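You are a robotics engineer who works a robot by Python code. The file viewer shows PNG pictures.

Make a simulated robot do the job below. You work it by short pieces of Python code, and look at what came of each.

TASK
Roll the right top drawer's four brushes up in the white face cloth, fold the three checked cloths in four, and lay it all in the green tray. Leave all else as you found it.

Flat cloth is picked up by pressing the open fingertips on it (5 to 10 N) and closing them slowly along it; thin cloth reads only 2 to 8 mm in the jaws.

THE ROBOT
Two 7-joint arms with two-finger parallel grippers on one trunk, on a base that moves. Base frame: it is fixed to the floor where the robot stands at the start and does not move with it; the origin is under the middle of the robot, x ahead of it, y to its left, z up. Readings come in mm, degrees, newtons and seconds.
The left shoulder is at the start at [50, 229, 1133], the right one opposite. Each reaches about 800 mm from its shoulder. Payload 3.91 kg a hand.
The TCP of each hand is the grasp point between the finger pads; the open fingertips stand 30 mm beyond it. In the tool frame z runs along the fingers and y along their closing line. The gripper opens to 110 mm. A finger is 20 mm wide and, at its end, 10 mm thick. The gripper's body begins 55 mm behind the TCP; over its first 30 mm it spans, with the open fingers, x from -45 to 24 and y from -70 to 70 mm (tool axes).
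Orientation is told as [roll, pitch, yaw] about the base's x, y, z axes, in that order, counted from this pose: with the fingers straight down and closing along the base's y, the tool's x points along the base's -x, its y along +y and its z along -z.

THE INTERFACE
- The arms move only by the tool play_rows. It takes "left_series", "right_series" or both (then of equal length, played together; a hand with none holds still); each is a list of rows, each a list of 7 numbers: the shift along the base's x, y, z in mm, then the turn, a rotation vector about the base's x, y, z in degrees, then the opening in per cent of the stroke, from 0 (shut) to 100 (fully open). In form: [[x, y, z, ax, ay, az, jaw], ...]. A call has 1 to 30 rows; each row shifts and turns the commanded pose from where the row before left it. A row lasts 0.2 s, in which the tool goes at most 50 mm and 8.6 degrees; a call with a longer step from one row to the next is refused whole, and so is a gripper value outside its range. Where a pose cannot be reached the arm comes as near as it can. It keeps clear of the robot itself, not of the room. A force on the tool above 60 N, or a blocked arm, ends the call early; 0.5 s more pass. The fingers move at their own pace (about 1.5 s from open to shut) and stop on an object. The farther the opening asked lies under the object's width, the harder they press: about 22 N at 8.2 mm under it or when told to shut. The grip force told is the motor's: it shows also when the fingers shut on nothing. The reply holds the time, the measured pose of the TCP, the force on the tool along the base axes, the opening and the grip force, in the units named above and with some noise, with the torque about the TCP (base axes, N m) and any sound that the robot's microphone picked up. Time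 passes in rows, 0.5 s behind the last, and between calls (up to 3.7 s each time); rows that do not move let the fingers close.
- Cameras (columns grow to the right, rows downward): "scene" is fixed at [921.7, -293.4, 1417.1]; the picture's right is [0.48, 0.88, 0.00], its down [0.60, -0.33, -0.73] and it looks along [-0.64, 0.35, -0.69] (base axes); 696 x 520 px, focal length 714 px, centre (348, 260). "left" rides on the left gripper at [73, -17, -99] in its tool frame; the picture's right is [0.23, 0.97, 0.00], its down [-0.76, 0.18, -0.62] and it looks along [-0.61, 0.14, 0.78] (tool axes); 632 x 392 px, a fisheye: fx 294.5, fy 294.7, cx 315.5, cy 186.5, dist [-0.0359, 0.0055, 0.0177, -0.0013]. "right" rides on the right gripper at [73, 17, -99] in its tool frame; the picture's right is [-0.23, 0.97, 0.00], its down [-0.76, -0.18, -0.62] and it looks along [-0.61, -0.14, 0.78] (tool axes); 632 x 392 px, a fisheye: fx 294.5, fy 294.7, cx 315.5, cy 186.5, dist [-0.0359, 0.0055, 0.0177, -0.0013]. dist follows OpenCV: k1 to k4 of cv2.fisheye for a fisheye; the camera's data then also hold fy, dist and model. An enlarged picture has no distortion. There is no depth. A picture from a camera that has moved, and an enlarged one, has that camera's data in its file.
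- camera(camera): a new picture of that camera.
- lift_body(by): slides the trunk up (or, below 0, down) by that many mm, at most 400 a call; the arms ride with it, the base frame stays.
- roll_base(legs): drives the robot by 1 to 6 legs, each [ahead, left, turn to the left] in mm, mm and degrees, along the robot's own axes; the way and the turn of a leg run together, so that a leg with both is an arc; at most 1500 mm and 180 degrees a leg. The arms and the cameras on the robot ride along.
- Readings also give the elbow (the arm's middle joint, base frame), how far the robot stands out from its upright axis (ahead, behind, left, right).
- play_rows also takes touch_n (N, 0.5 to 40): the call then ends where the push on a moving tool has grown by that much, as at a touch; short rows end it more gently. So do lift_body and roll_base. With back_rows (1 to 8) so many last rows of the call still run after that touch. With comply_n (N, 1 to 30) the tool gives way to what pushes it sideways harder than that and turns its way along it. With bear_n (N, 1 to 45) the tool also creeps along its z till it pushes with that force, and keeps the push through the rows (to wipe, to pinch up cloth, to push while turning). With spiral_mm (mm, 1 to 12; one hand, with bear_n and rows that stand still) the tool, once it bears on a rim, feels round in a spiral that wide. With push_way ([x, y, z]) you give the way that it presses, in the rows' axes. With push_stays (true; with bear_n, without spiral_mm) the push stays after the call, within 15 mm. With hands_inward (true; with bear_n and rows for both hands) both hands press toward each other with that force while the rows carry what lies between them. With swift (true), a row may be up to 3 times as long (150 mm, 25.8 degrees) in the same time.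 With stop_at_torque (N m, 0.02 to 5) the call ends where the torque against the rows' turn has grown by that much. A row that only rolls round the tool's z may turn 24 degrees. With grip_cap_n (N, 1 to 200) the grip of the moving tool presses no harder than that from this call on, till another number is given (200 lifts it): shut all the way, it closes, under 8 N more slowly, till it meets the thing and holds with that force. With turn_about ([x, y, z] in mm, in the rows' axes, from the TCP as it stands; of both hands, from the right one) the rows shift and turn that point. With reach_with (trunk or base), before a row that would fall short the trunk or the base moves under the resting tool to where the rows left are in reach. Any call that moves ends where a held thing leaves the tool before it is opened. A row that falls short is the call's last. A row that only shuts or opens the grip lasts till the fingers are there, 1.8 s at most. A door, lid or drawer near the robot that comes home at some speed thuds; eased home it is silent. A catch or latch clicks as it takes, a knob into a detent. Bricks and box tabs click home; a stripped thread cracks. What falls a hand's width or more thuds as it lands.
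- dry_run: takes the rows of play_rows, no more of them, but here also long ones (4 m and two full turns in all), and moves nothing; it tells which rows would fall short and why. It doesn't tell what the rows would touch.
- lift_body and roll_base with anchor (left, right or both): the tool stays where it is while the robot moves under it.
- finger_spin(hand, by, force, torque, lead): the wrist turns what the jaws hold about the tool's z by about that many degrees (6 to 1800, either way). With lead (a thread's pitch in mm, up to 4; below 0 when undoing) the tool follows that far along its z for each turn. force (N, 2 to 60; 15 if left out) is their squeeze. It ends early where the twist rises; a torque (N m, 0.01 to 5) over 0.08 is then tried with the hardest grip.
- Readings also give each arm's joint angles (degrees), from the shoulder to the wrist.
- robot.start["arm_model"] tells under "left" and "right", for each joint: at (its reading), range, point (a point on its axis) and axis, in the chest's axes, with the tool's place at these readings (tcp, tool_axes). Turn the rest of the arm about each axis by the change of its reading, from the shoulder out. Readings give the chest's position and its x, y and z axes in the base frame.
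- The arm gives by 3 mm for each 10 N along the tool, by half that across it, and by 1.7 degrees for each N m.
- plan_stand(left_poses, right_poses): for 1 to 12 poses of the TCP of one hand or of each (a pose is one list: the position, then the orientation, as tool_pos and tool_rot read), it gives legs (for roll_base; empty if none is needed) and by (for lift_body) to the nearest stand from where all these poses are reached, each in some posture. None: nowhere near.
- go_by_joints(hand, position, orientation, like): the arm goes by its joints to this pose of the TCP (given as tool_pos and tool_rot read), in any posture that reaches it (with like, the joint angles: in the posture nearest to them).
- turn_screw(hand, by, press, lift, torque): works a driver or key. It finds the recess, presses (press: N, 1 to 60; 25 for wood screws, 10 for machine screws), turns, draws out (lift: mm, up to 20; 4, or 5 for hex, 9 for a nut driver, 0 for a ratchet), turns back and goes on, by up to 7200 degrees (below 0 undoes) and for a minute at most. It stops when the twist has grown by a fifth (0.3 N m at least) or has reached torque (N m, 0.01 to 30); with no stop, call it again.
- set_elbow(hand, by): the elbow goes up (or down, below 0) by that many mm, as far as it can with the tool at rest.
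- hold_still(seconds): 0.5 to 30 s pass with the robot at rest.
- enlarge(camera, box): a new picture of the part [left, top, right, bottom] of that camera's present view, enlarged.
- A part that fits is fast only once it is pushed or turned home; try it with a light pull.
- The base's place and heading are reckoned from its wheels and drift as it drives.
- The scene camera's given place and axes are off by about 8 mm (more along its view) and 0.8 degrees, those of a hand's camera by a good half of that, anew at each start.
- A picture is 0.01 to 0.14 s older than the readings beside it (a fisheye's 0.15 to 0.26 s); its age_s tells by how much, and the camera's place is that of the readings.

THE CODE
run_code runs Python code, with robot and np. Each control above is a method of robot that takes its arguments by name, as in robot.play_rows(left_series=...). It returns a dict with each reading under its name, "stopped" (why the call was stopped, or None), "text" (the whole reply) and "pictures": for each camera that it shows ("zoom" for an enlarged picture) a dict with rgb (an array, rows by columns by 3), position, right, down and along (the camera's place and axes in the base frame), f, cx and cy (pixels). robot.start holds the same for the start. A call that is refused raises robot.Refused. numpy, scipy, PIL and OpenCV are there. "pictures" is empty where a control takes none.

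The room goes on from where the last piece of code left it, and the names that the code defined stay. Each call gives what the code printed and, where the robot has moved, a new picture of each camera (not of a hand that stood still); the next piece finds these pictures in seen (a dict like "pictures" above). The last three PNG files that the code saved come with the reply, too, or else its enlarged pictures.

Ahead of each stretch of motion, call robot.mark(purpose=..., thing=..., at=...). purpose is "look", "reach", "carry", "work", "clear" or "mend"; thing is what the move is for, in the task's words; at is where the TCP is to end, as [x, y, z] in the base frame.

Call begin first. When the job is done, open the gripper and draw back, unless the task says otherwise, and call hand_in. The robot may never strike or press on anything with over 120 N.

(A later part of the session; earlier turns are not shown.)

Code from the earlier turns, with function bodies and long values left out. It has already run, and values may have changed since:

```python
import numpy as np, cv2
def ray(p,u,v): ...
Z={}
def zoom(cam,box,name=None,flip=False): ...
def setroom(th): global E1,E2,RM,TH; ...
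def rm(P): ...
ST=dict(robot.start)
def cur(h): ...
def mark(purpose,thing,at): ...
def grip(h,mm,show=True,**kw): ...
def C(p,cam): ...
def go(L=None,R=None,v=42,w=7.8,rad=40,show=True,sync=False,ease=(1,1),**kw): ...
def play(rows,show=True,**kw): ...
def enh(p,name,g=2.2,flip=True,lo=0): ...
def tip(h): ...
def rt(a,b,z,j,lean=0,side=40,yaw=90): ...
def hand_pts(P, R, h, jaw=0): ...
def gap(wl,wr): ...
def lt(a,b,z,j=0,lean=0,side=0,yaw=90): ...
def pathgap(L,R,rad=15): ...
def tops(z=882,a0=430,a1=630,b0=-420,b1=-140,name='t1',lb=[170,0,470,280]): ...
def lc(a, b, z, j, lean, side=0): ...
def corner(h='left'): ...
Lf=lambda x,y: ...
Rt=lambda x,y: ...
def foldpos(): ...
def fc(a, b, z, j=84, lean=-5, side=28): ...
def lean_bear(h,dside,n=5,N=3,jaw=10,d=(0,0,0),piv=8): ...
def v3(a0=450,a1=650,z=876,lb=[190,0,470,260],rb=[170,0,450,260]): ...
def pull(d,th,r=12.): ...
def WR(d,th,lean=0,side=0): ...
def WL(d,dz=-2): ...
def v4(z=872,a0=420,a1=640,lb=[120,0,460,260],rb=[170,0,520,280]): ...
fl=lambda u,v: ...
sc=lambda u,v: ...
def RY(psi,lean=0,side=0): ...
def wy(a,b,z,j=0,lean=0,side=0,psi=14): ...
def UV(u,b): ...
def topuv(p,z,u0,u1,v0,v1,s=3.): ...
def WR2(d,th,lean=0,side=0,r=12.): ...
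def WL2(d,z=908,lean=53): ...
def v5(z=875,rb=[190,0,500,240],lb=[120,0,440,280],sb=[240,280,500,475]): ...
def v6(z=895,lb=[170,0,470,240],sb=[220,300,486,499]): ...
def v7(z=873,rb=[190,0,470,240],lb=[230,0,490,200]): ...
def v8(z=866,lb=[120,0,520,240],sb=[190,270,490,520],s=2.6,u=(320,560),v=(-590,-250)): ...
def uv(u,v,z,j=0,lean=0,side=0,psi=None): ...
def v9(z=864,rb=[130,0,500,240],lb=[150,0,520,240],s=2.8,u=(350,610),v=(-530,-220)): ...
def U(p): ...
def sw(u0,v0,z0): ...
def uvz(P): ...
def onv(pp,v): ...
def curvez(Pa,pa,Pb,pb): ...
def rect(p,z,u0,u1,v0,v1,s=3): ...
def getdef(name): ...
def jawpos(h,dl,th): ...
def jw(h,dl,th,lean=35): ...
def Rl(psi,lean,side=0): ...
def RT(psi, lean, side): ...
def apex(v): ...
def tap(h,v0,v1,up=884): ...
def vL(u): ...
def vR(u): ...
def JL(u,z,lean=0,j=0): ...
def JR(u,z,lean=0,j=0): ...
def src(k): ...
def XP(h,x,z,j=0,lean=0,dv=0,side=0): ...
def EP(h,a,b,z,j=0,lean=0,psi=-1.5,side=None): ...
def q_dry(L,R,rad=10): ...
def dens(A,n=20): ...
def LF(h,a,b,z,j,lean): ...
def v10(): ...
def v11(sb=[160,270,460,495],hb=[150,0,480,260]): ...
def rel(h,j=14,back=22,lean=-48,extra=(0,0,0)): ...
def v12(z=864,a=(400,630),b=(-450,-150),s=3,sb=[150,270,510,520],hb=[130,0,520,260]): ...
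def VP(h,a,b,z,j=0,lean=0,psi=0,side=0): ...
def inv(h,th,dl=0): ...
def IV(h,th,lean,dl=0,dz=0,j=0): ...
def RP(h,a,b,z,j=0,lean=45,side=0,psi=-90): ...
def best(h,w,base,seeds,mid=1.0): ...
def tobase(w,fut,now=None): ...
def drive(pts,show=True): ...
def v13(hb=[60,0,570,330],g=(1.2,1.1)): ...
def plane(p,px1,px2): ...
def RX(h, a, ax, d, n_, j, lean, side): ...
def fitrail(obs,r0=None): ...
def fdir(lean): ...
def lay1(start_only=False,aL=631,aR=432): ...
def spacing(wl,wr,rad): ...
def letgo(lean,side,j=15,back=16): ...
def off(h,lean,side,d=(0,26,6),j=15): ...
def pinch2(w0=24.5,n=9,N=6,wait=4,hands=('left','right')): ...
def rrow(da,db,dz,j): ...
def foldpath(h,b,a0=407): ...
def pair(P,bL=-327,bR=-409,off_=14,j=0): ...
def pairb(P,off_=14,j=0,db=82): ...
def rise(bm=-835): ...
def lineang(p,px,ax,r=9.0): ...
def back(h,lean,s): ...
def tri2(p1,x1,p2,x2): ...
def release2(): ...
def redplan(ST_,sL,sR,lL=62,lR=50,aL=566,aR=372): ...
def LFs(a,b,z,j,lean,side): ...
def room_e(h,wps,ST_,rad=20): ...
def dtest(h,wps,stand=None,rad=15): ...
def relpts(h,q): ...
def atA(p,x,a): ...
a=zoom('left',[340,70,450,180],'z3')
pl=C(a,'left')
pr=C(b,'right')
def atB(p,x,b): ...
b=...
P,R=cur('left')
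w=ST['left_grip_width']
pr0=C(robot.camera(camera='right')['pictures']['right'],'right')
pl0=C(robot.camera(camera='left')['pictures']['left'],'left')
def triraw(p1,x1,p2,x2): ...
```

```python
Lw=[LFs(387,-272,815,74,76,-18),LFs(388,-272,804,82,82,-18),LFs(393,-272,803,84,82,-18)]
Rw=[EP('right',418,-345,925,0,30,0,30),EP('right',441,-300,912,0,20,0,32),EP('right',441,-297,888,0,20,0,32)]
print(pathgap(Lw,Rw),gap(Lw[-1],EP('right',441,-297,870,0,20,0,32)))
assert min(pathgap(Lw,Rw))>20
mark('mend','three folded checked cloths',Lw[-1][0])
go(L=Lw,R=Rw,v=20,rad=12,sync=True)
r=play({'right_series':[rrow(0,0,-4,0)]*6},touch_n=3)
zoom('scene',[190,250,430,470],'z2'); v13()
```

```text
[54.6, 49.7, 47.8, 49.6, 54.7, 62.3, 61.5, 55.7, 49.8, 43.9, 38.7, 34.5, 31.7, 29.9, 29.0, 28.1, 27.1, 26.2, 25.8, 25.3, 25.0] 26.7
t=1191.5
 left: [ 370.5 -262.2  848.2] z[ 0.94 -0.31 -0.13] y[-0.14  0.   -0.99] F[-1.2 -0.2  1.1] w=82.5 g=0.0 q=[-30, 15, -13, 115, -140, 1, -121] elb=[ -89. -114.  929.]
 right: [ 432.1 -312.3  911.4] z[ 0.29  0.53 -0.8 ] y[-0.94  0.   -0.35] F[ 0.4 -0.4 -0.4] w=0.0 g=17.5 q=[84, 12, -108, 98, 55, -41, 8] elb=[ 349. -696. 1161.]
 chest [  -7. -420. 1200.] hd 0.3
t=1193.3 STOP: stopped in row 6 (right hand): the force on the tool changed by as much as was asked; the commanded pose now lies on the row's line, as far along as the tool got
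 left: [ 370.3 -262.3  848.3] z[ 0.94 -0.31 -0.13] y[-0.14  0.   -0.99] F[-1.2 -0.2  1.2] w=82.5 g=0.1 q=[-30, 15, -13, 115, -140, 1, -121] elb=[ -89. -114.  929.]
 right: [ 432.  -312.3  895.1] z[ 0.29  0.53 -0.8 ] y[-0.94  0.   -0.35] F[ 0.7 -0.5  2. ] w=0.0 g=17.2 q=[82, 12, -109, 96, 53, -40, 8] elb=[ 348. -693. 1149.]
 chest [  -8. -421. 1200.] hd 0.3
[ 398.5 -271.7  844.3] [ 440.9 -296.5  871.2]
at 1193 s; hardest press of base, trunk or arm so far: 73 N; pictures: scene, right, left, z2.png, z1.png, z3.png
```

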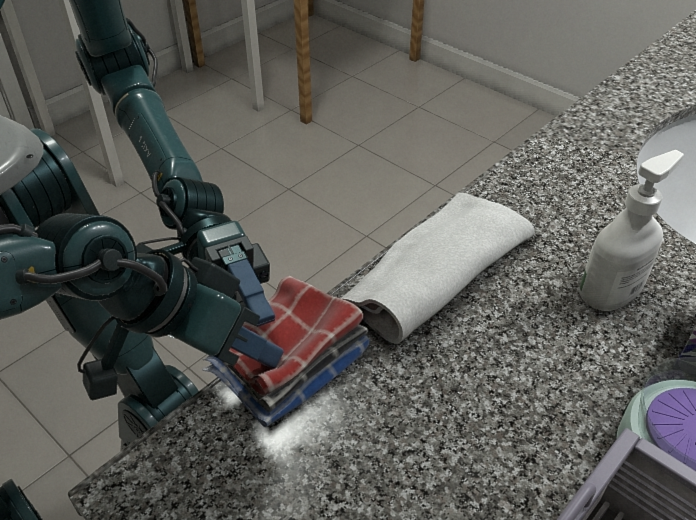

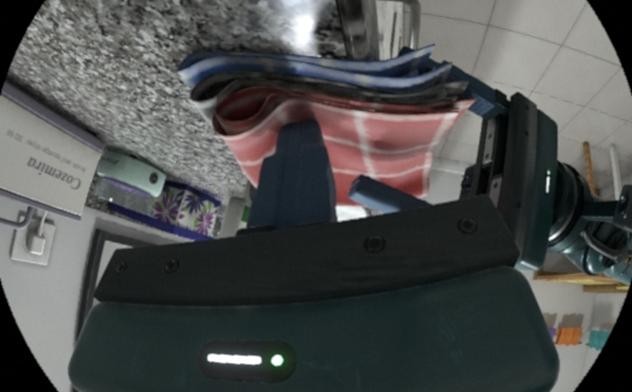

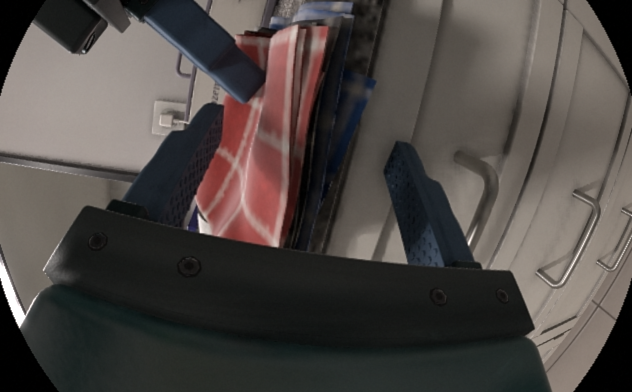

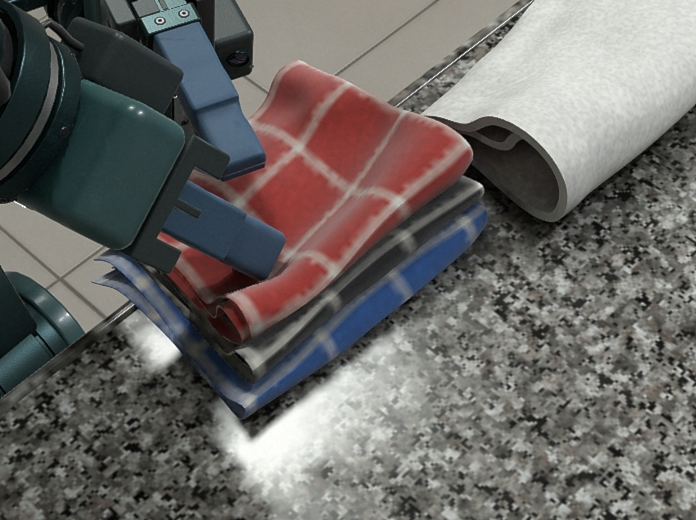

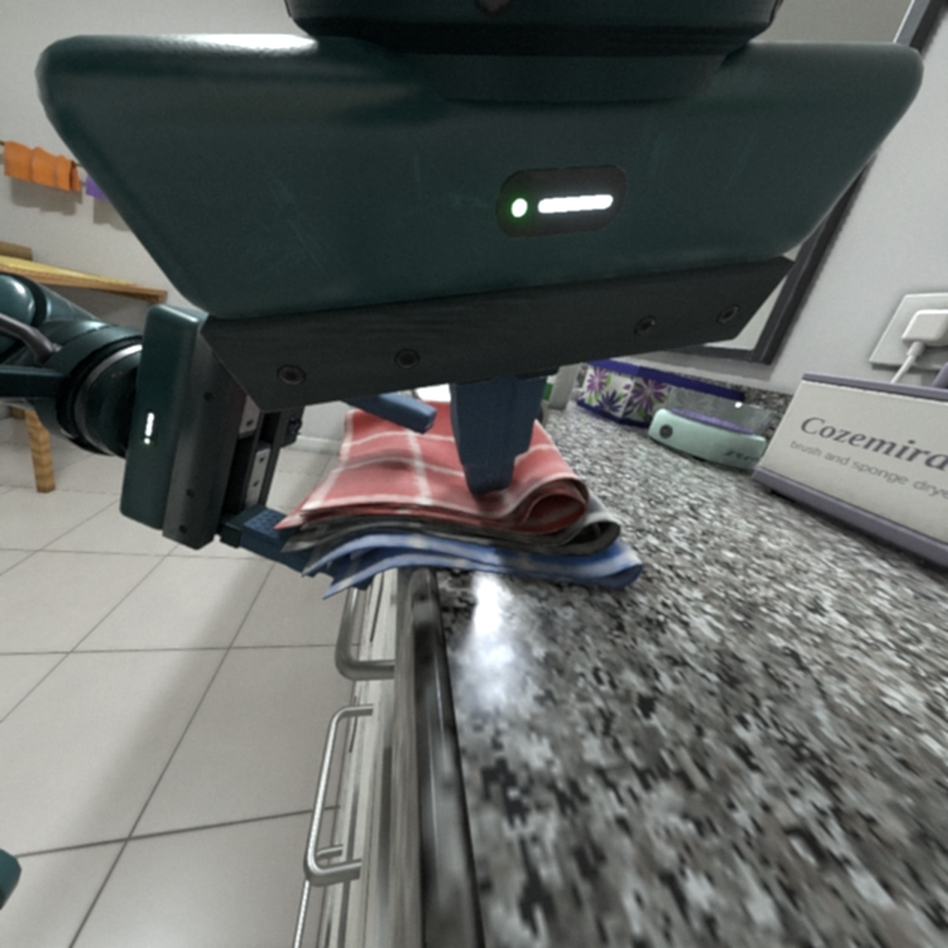

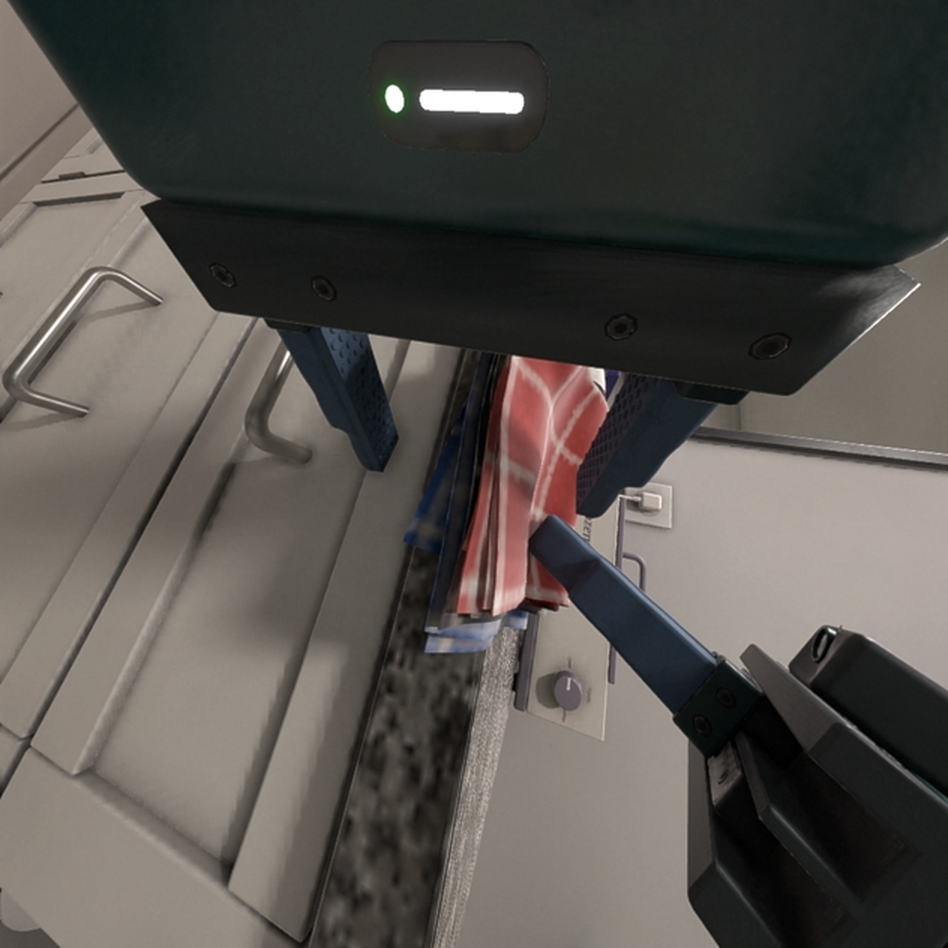

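```python
pl=C(Z['z3'],'left'); pr=C(Z['z1'],'right')
print('inner',tri2(pl,(405,542),pr,(302,573)))
print('lowest',tri2(pl,(426,652),pr,(323,598)))
print('red',tri2(pl,(458,612),pr,(277,528)))
for x in [(437,470),(455,420)]: print(x,[atA(pl,x,a) for a in (365,375,385)])
a=zoom('left',[320,30,440,200],'z3'); enh(a,'z3',2.5,True)
b=zoom('right',[340,10,480,130],'z1'); enh(b,'z1',1.6,True)
```

```text
inner (array([ 370., -308.,  826.]), [5.2, 5.2])
lowest (array([ 383., -338.,  841.]), [2.1, 2.1])
red (array([ 361., -319.,  853.]), [2.3, 2.3])
(437, 470) [array([ 365., -279.,  837.]), array([ 375., -277.,  833.]), array([ 385., -275.,  829.])]
(455, 420) [array([ 365., -260.,  839.]), array([ 375., -256.,  835.]), array([ 385., -253.,  832.])]
at 1193 s; hardest press of base, trunk or arm so far: 73 N; pictures: z3.png, z1.png
```

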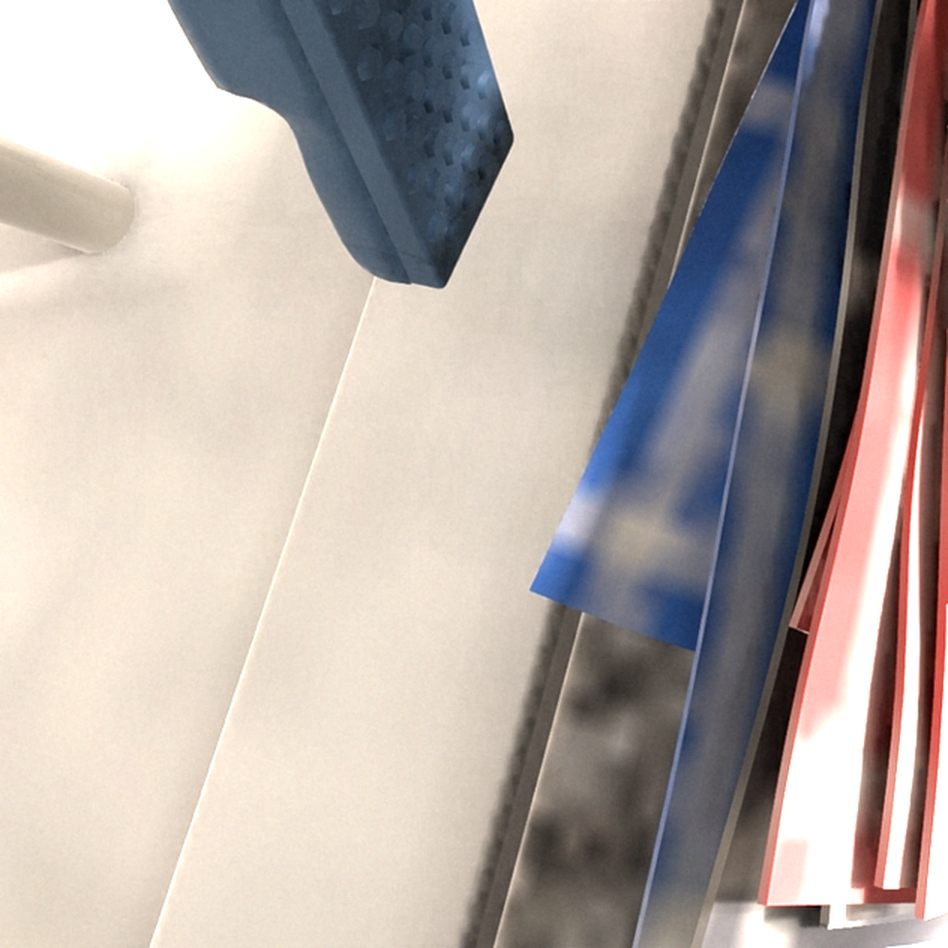

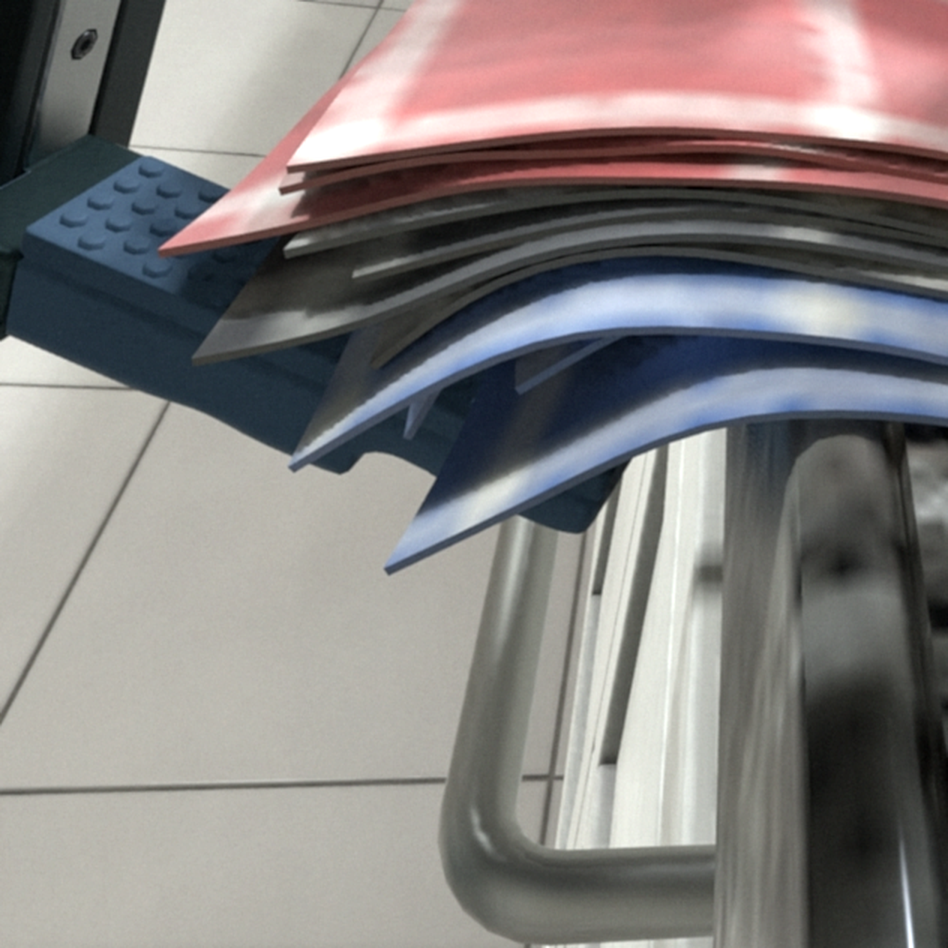

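```python
pl=C(Z['z3'],'left'); pr=C(Z['z1'],'right')
print('inner',tri2(pl,(531,590),pr,(408,437)))
def atZ(p,x,z):
    c,d=ray(p,*fl(*x)); c=rm(c); d=RM.T@d; return (c+d*(z-c[2])/d[2]).round()
print('cam',rm(pr['position']).round())
for x in [(727,430),(720,700),(715,940)]: print(x,[atZ(pr,x,z) for z in (820,830)])
for x in [(800,470),(808,900)]: print(x,[atZ(pr,x,z) for z in (853,857)])
print('finger outer right corner',atB(pr,(585,532),-281),atB(pr,(628,465),-262))
P,R=cur('left'); w=ST['left_grip_width']
for sx in(-10,10): print([rm(P+R@np.array([sx,y,30])).round() for y in (w/2,w/2+9,-w/2)])
```

```text
inner (array([ 379., -306.,  824.]), [2.6, 2.6])
cam [ 393. -427.  934.]
(727, 430) [array([ 408., -303.,  820.]), array([ 407., -314.,  830.])]
(720, 700) [array([ 409., -334.,  820.]), array([ 408., -342.,  830.])]
(715, 940) [array([ 409., -353.,  820.]), array([ 408., -359.,  830.])]
(800, 470) [array([ 410., -342.,  853.]), array([ 409., -347.,  857.])]
(808, 900) [array([ 410., -372.,  853.]), array([ 409., -375.,  857.])]
finger outer right corner [ 397. -281.  783.] [ 401. -262.  775.]
[array([ 396., -262.,  803.]), array([ 395., -262.,  794.]), array([ 407., -262.,  885.])]
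[array([ 390., -281.,  804.]), array([ 388., -281.,  795.]), array([ 401., -281.,  886.])]
at 1193 s; hardest press of base, trunk or arm so far: 73 N; pictures: none, as the robot has not moved
```

```python
Lw=[LFs(393,-272,830,56,83,-18),LFs(393,-272,859,28,84,-18)]
mark('reach','three folded checked cloths',Lw[-1][0])
go(L=Lw,v=5,w=3,rad=5)
a=zoom('left',[240,30,440,230],'z3'); enh(a,'z3',2.0,True)
b=zoom('right',[330,30,490,190],'z1'); enh(b,'z1',1.6,True)
```

```text
t=1195.7
 left: [ 365.9 -262.8  876.2] z[ 0.95 -0.31 -0.1 ] y[-0.11 -0.   -0.99] F[-1.4 -0.   0.8] w=27.5 g=0.6 q=[-32, 14, -12, 120, -141, 3, -122] elb=[-101. -122.  933.]
 right: [ 432.1 -312.4  895. ] z[ 0.29  0.53 -0.8 ] y[-0.94  0.   -0.35] F[ 0.5 -0.3  2. ] w=0.0 g=17.7 q=[82, 12, -109, 96, 53, -40, 8] elb=[ 347. -694. 1149.]
 chest [  -8. -420. 1200.] hd 0.3
at 1196 s; hardest press of base, trunk or arm so far: 73 N; pictures: scene, left, z3.png, z1.png
```

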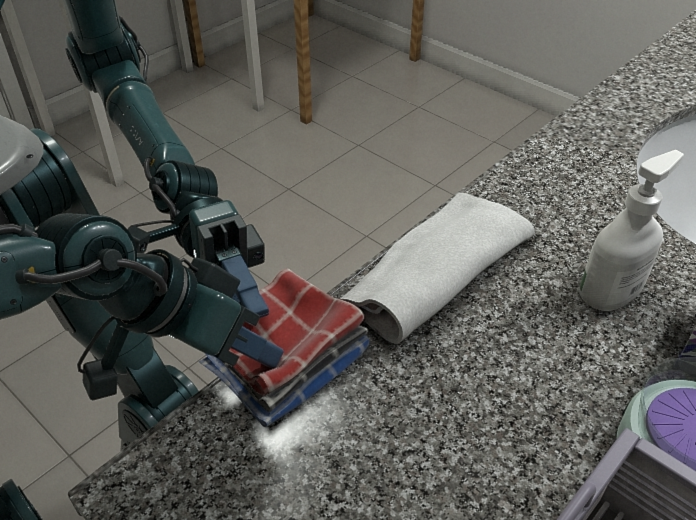

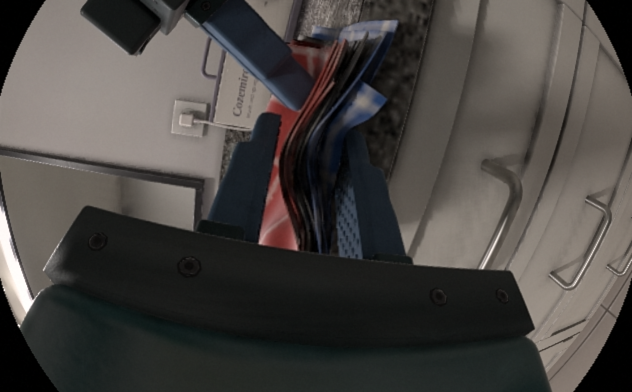

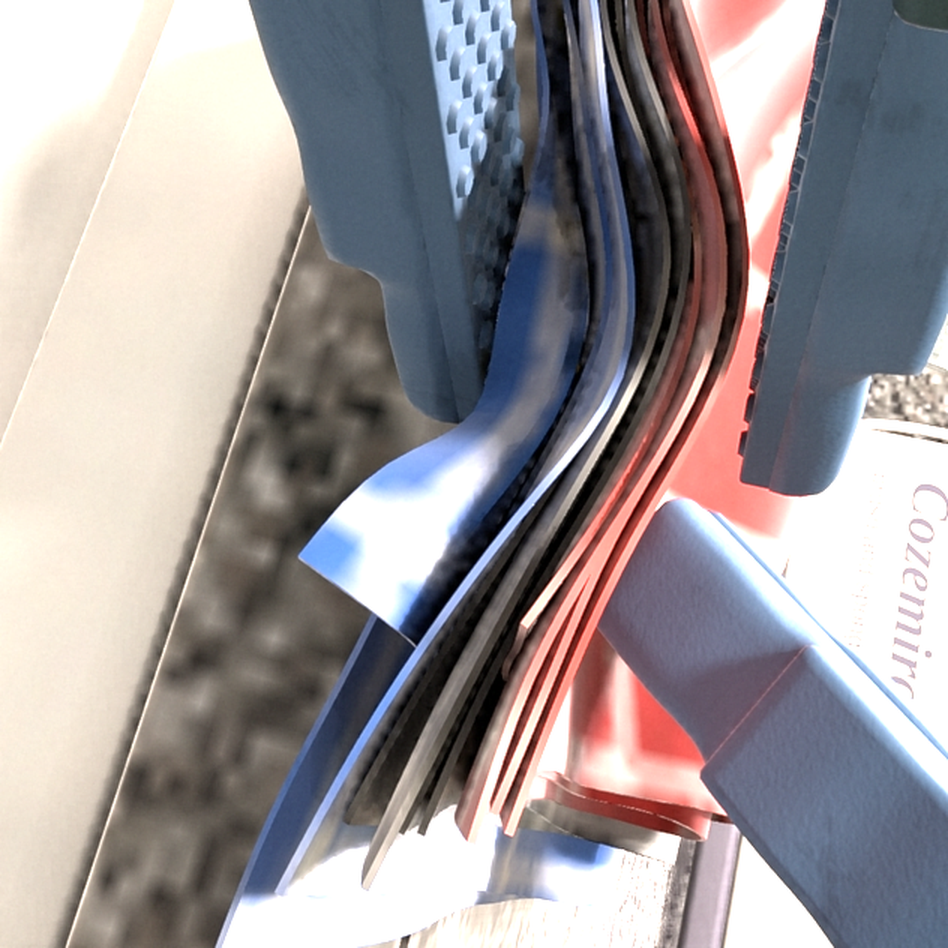

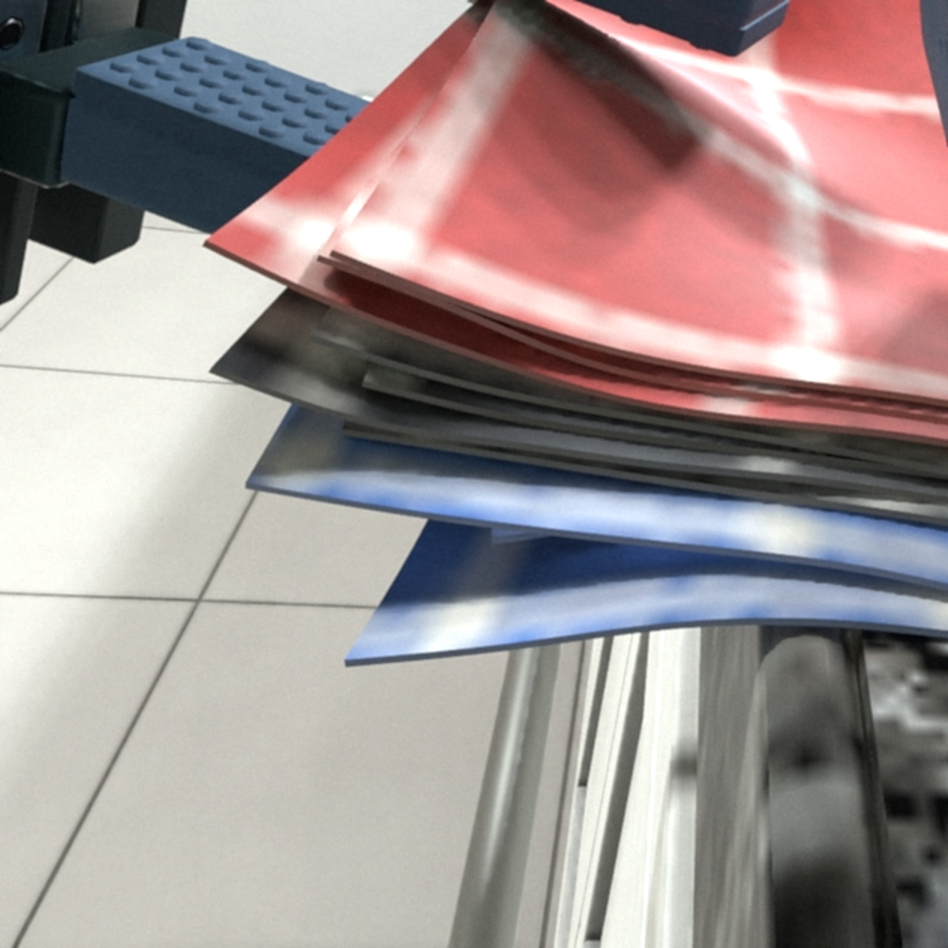

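```python
a=zoom('left',[300,100,390,190],'z3'); enh(a,'z3',3.0,True)
a=zoom('left',[295,170,385,260],'z1'); enh(a,'z1',2.5,True)
a=zoom('left',[320,20,420,120],'z2'); enh(a,'z2',1.5,True)
```

```text
at 1196 s; hardest press of base, trunk or arm so far: 73 N; pictures: z3.png, z1.png, z2.png
```

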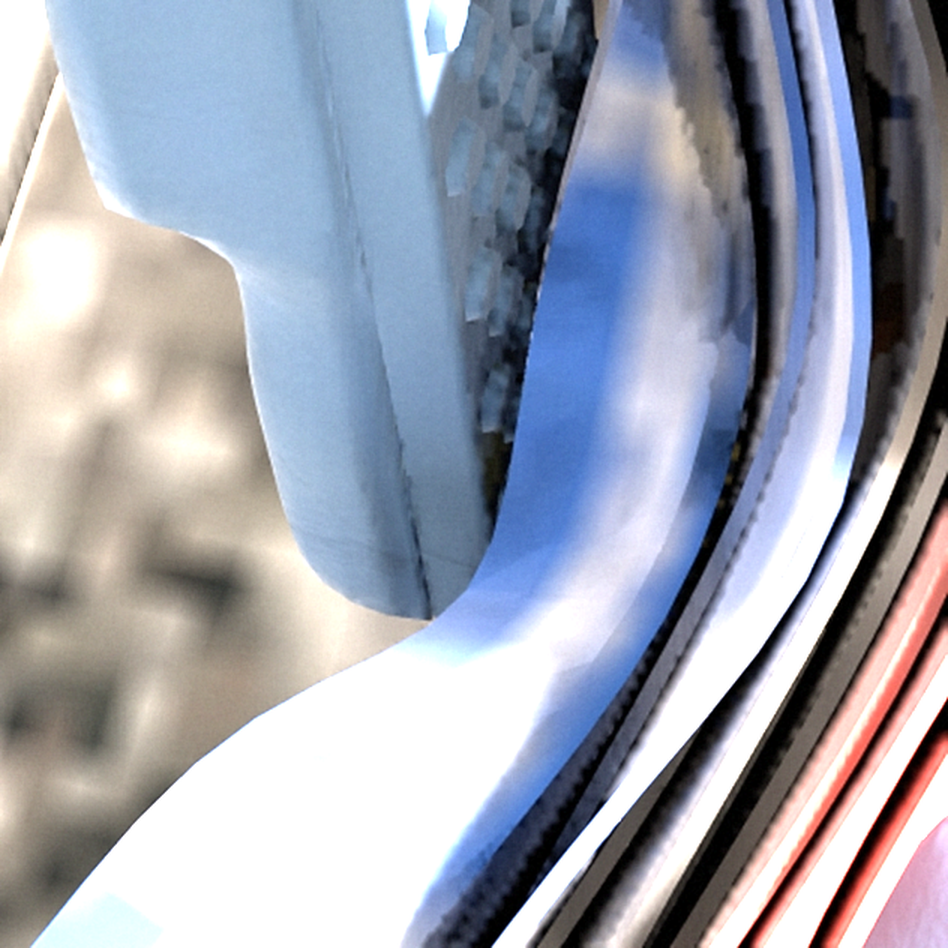

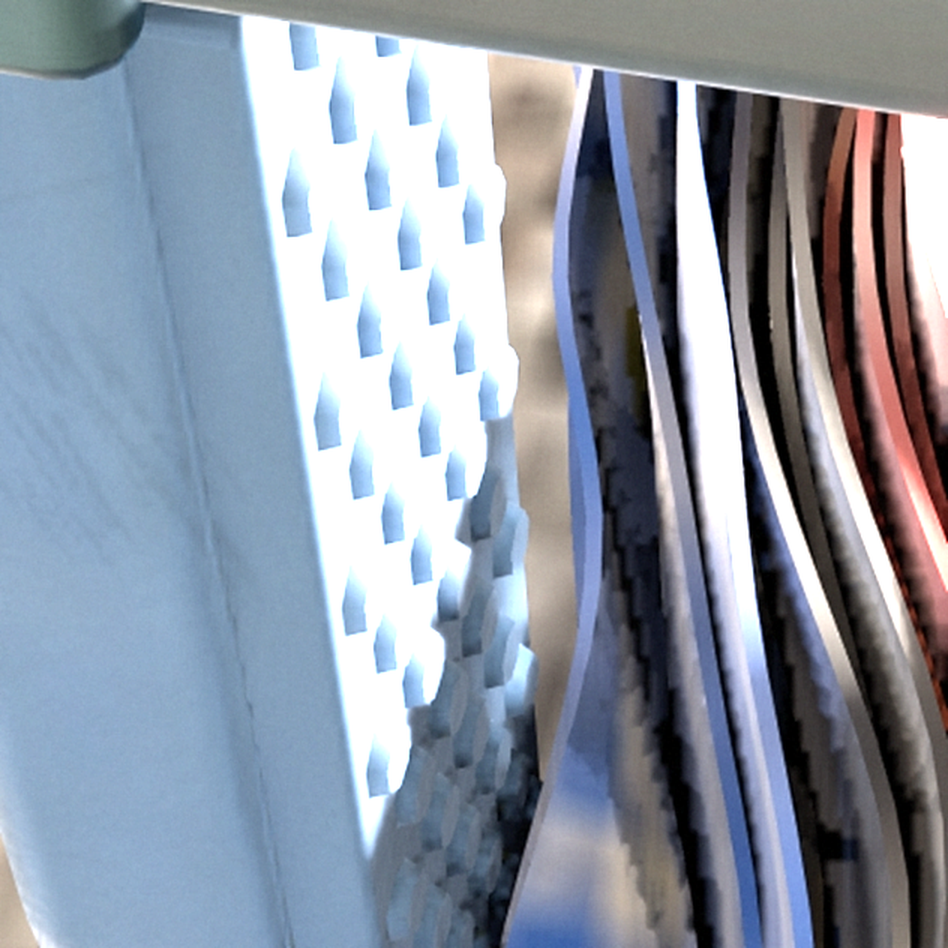

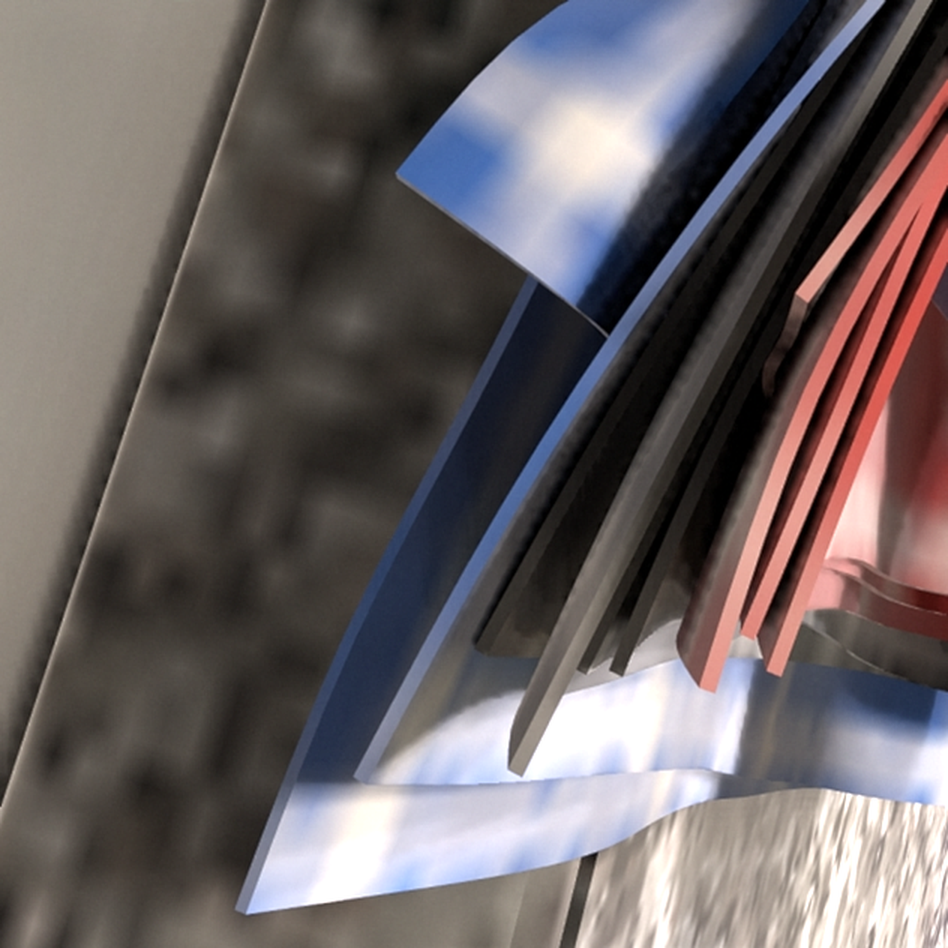

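```python
Lw=[LFs(392,-272,861,14,84,-18),LFs(392,-272,863,6,84,-18)]
Lw[-1]=(Lw[-1][0],Lw[-1][1],4)
go(L=Lw,v=1.6,w=3,rad=2,show=False)
grip('left',0)
a=zoom('left',[240,30,440,230],'z3'); enh(a,'z3',2.0,True)
b=zoom('right',[330,30,490,190],'z1'); enh(b,'z1',1.6,True)
```

```text
t=1203.7
 left: [ 364.1 -262.1  868.9] z[ 0.95 -0.31 -0.1 ] y[-0.11 -0.   -0.99] F[-1.2 -0.2  0.7] w=7.0 g=22.2 q=[-32, 15, -12, 119, -141, 1, -122] elb=[-100. -117.  934.]
 right: [ 432.  -312.3  895.1] z[ 0.29  0.53 -0.8 ] y[-0.94  0.   -0.35] F[ 0.6 -0.3  2.2] w=0.0 g=16.6 q=[82, 12, -109, 96, 53, -40, 8] elb=[ 347. -694. 1149.]
 chest [  -8. -420. 1200.] hd 0.3
at 1205 s; hardest press of base, trunk or arm so far: 73 N; pictures: scene, left, z3.png, z1.png
```

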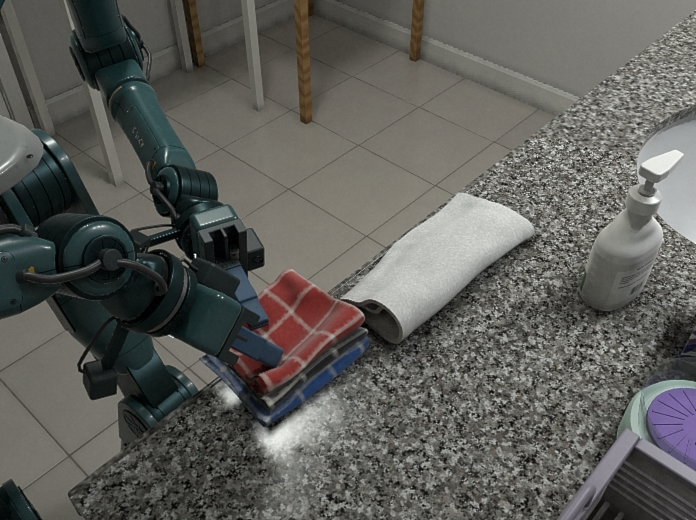

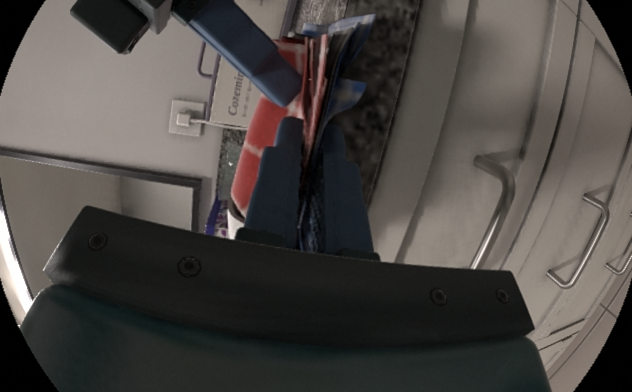

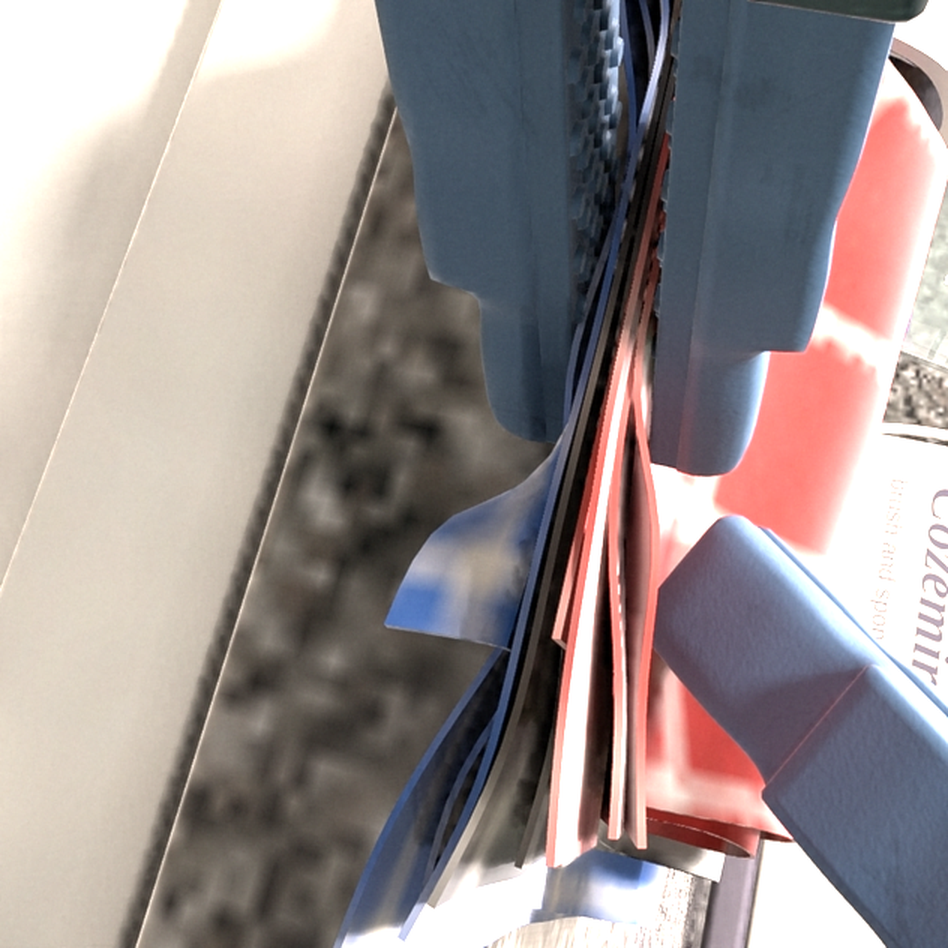

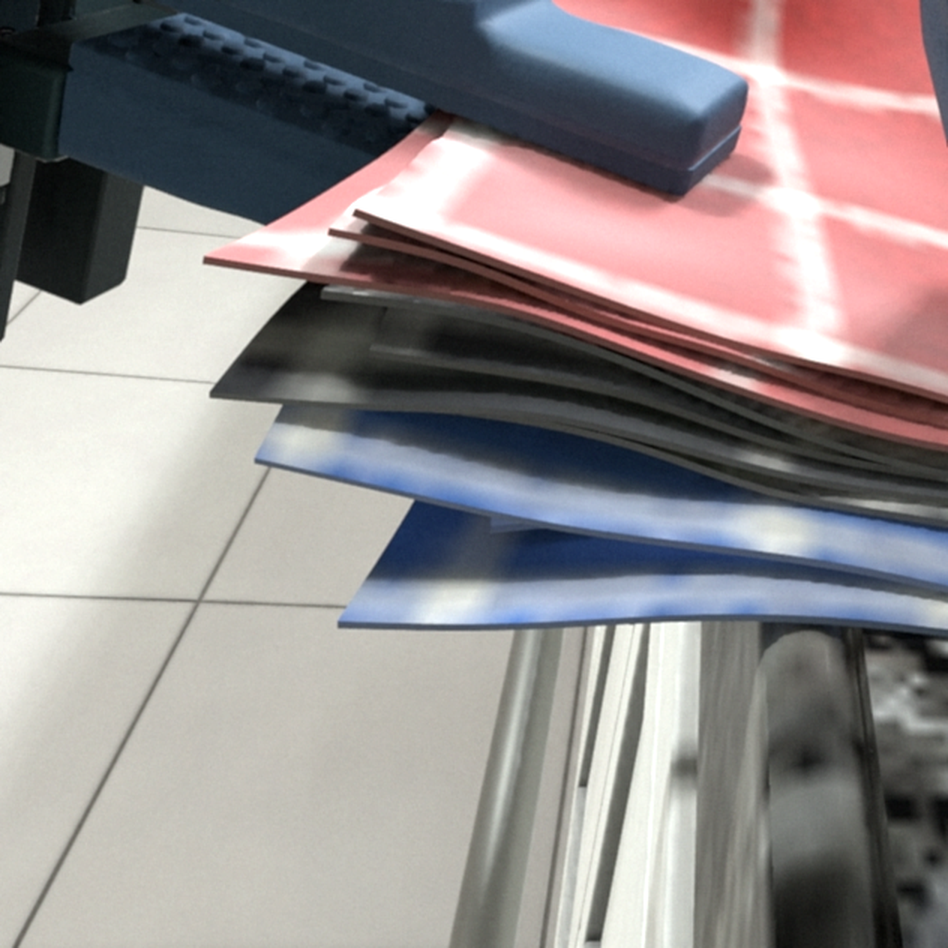

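```python
t0=tip('left')
Lw=[EP('left',*t0,0,84,0,-18),EP('left',398,-272,882,0,80,0,-18),EP('left',440,-262,1010,0,62,0,-18)]
Rw=[EP('right',441,-312,902,0,22,0,32),EP('right',415,-385,925,0,35,0,30),EP('right',392,-400,915,0,48,0,30)]
print(min(pathgap(Lw,Rw)),q_dry(Lw,Rw,20))
assert min(pathgap(Lw,Rw))>20
mark('carry','three folded checked cloths',Lw[-1][0])
go(L=Lw,R=Rw,v=18,w=5,rad=20,sync=True)
zoom('scene',[150,130,430,410],'z2'); v13()
```

```text
36.2 (8, 'every row is in reach')
t=1210.1
 left: [ 415.2 -252.2 1023.6] z[ 0.84 -0.31 -0.44] y[-0.47  0.   -0.88] F[-1.4 -0.   0.6] w=7.0 g=22.4 q=[-2, -2, 0, 143, -162, 79, -95] elb=[  49. -201.  890.]
 right: [ 372.8 -414.9  931.7] z[ 0.64  0.5  -0.58] y[-0.67  0.   -0.74] F[ 0.9 -0.3 -0.1] w=0.0 g=17.1 q=[75, 32, -112, 130, 3, -63, 22] elb=[ 306. -795. 1122.]
 chest [  -7. -420. 1200.] hd 0.3
[ 440.4 -261.5 1010.3] [ 392.  -399.8  914.3]
at 1211 s; hardest press of base, trunk or arm so far: 73 N; pictures: scene, right, left, z2.png, z1.png, z3.png
```

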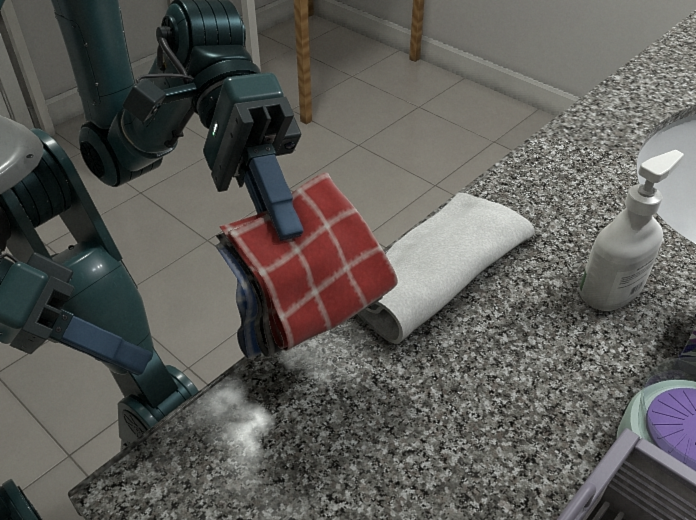

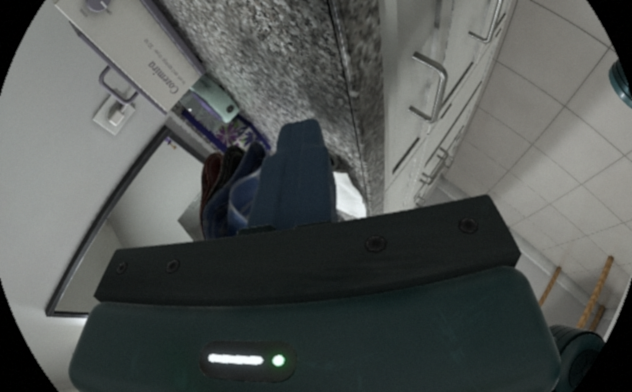

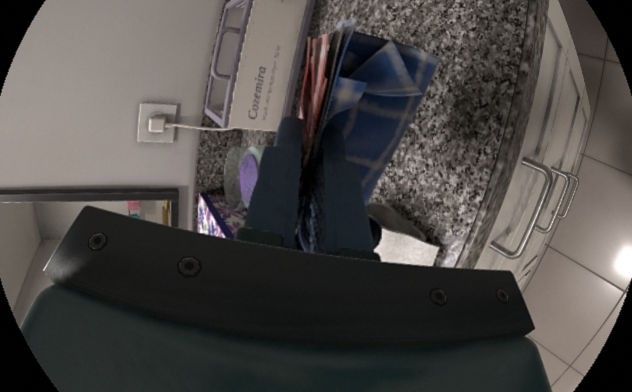

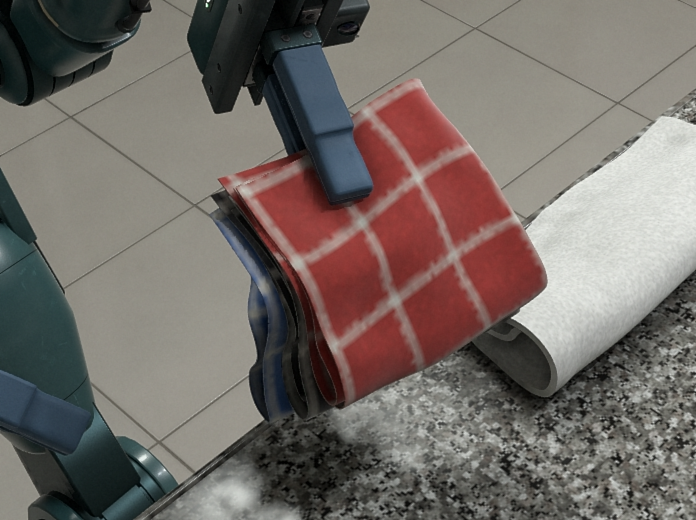

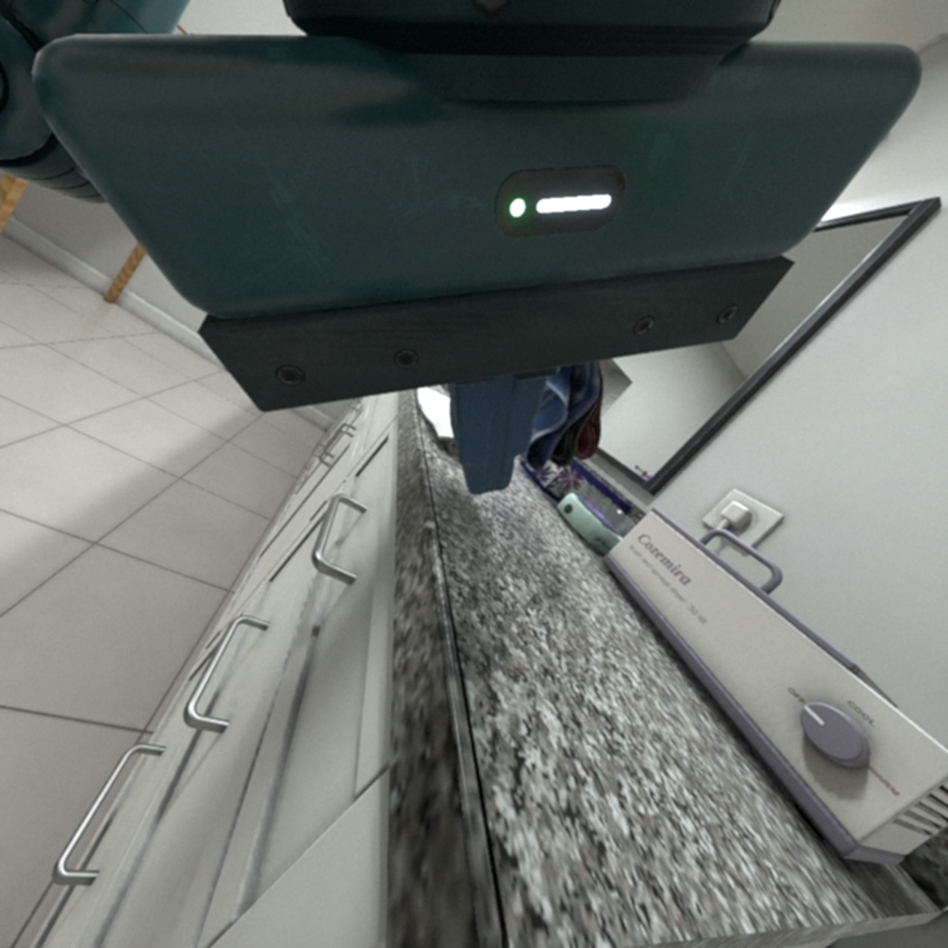

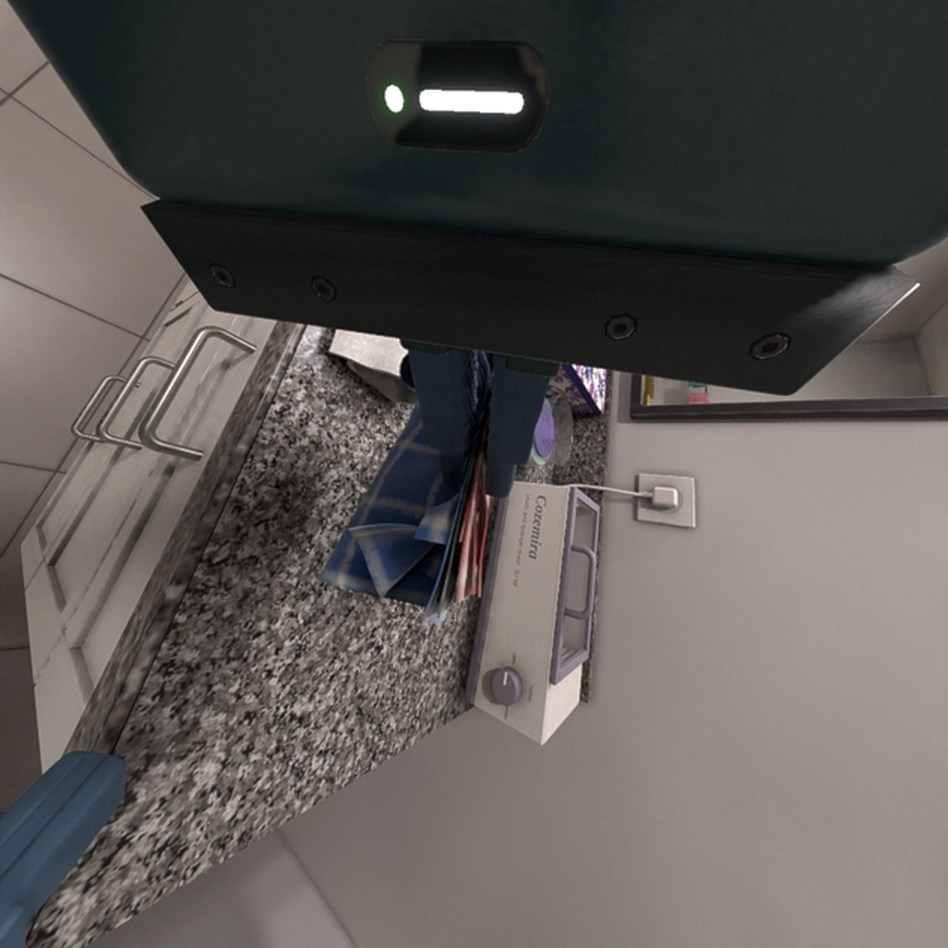

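```python
a=zoom('left',[280,10,450,180],'z3'); enh(a,'z3',2.8,True)
b=zoom('right',[180,130,290,240],'z1'); enh(b,'z1',3.0,True)
c=zoom('scene',[200,215,320,375],'z2'); enh(c,'z2',1.8,False)
```

```text
at 1214 s; hardest press of base, trunk or arm so far: 73 N; pictures: z3.png, z1.png, z2.png
```

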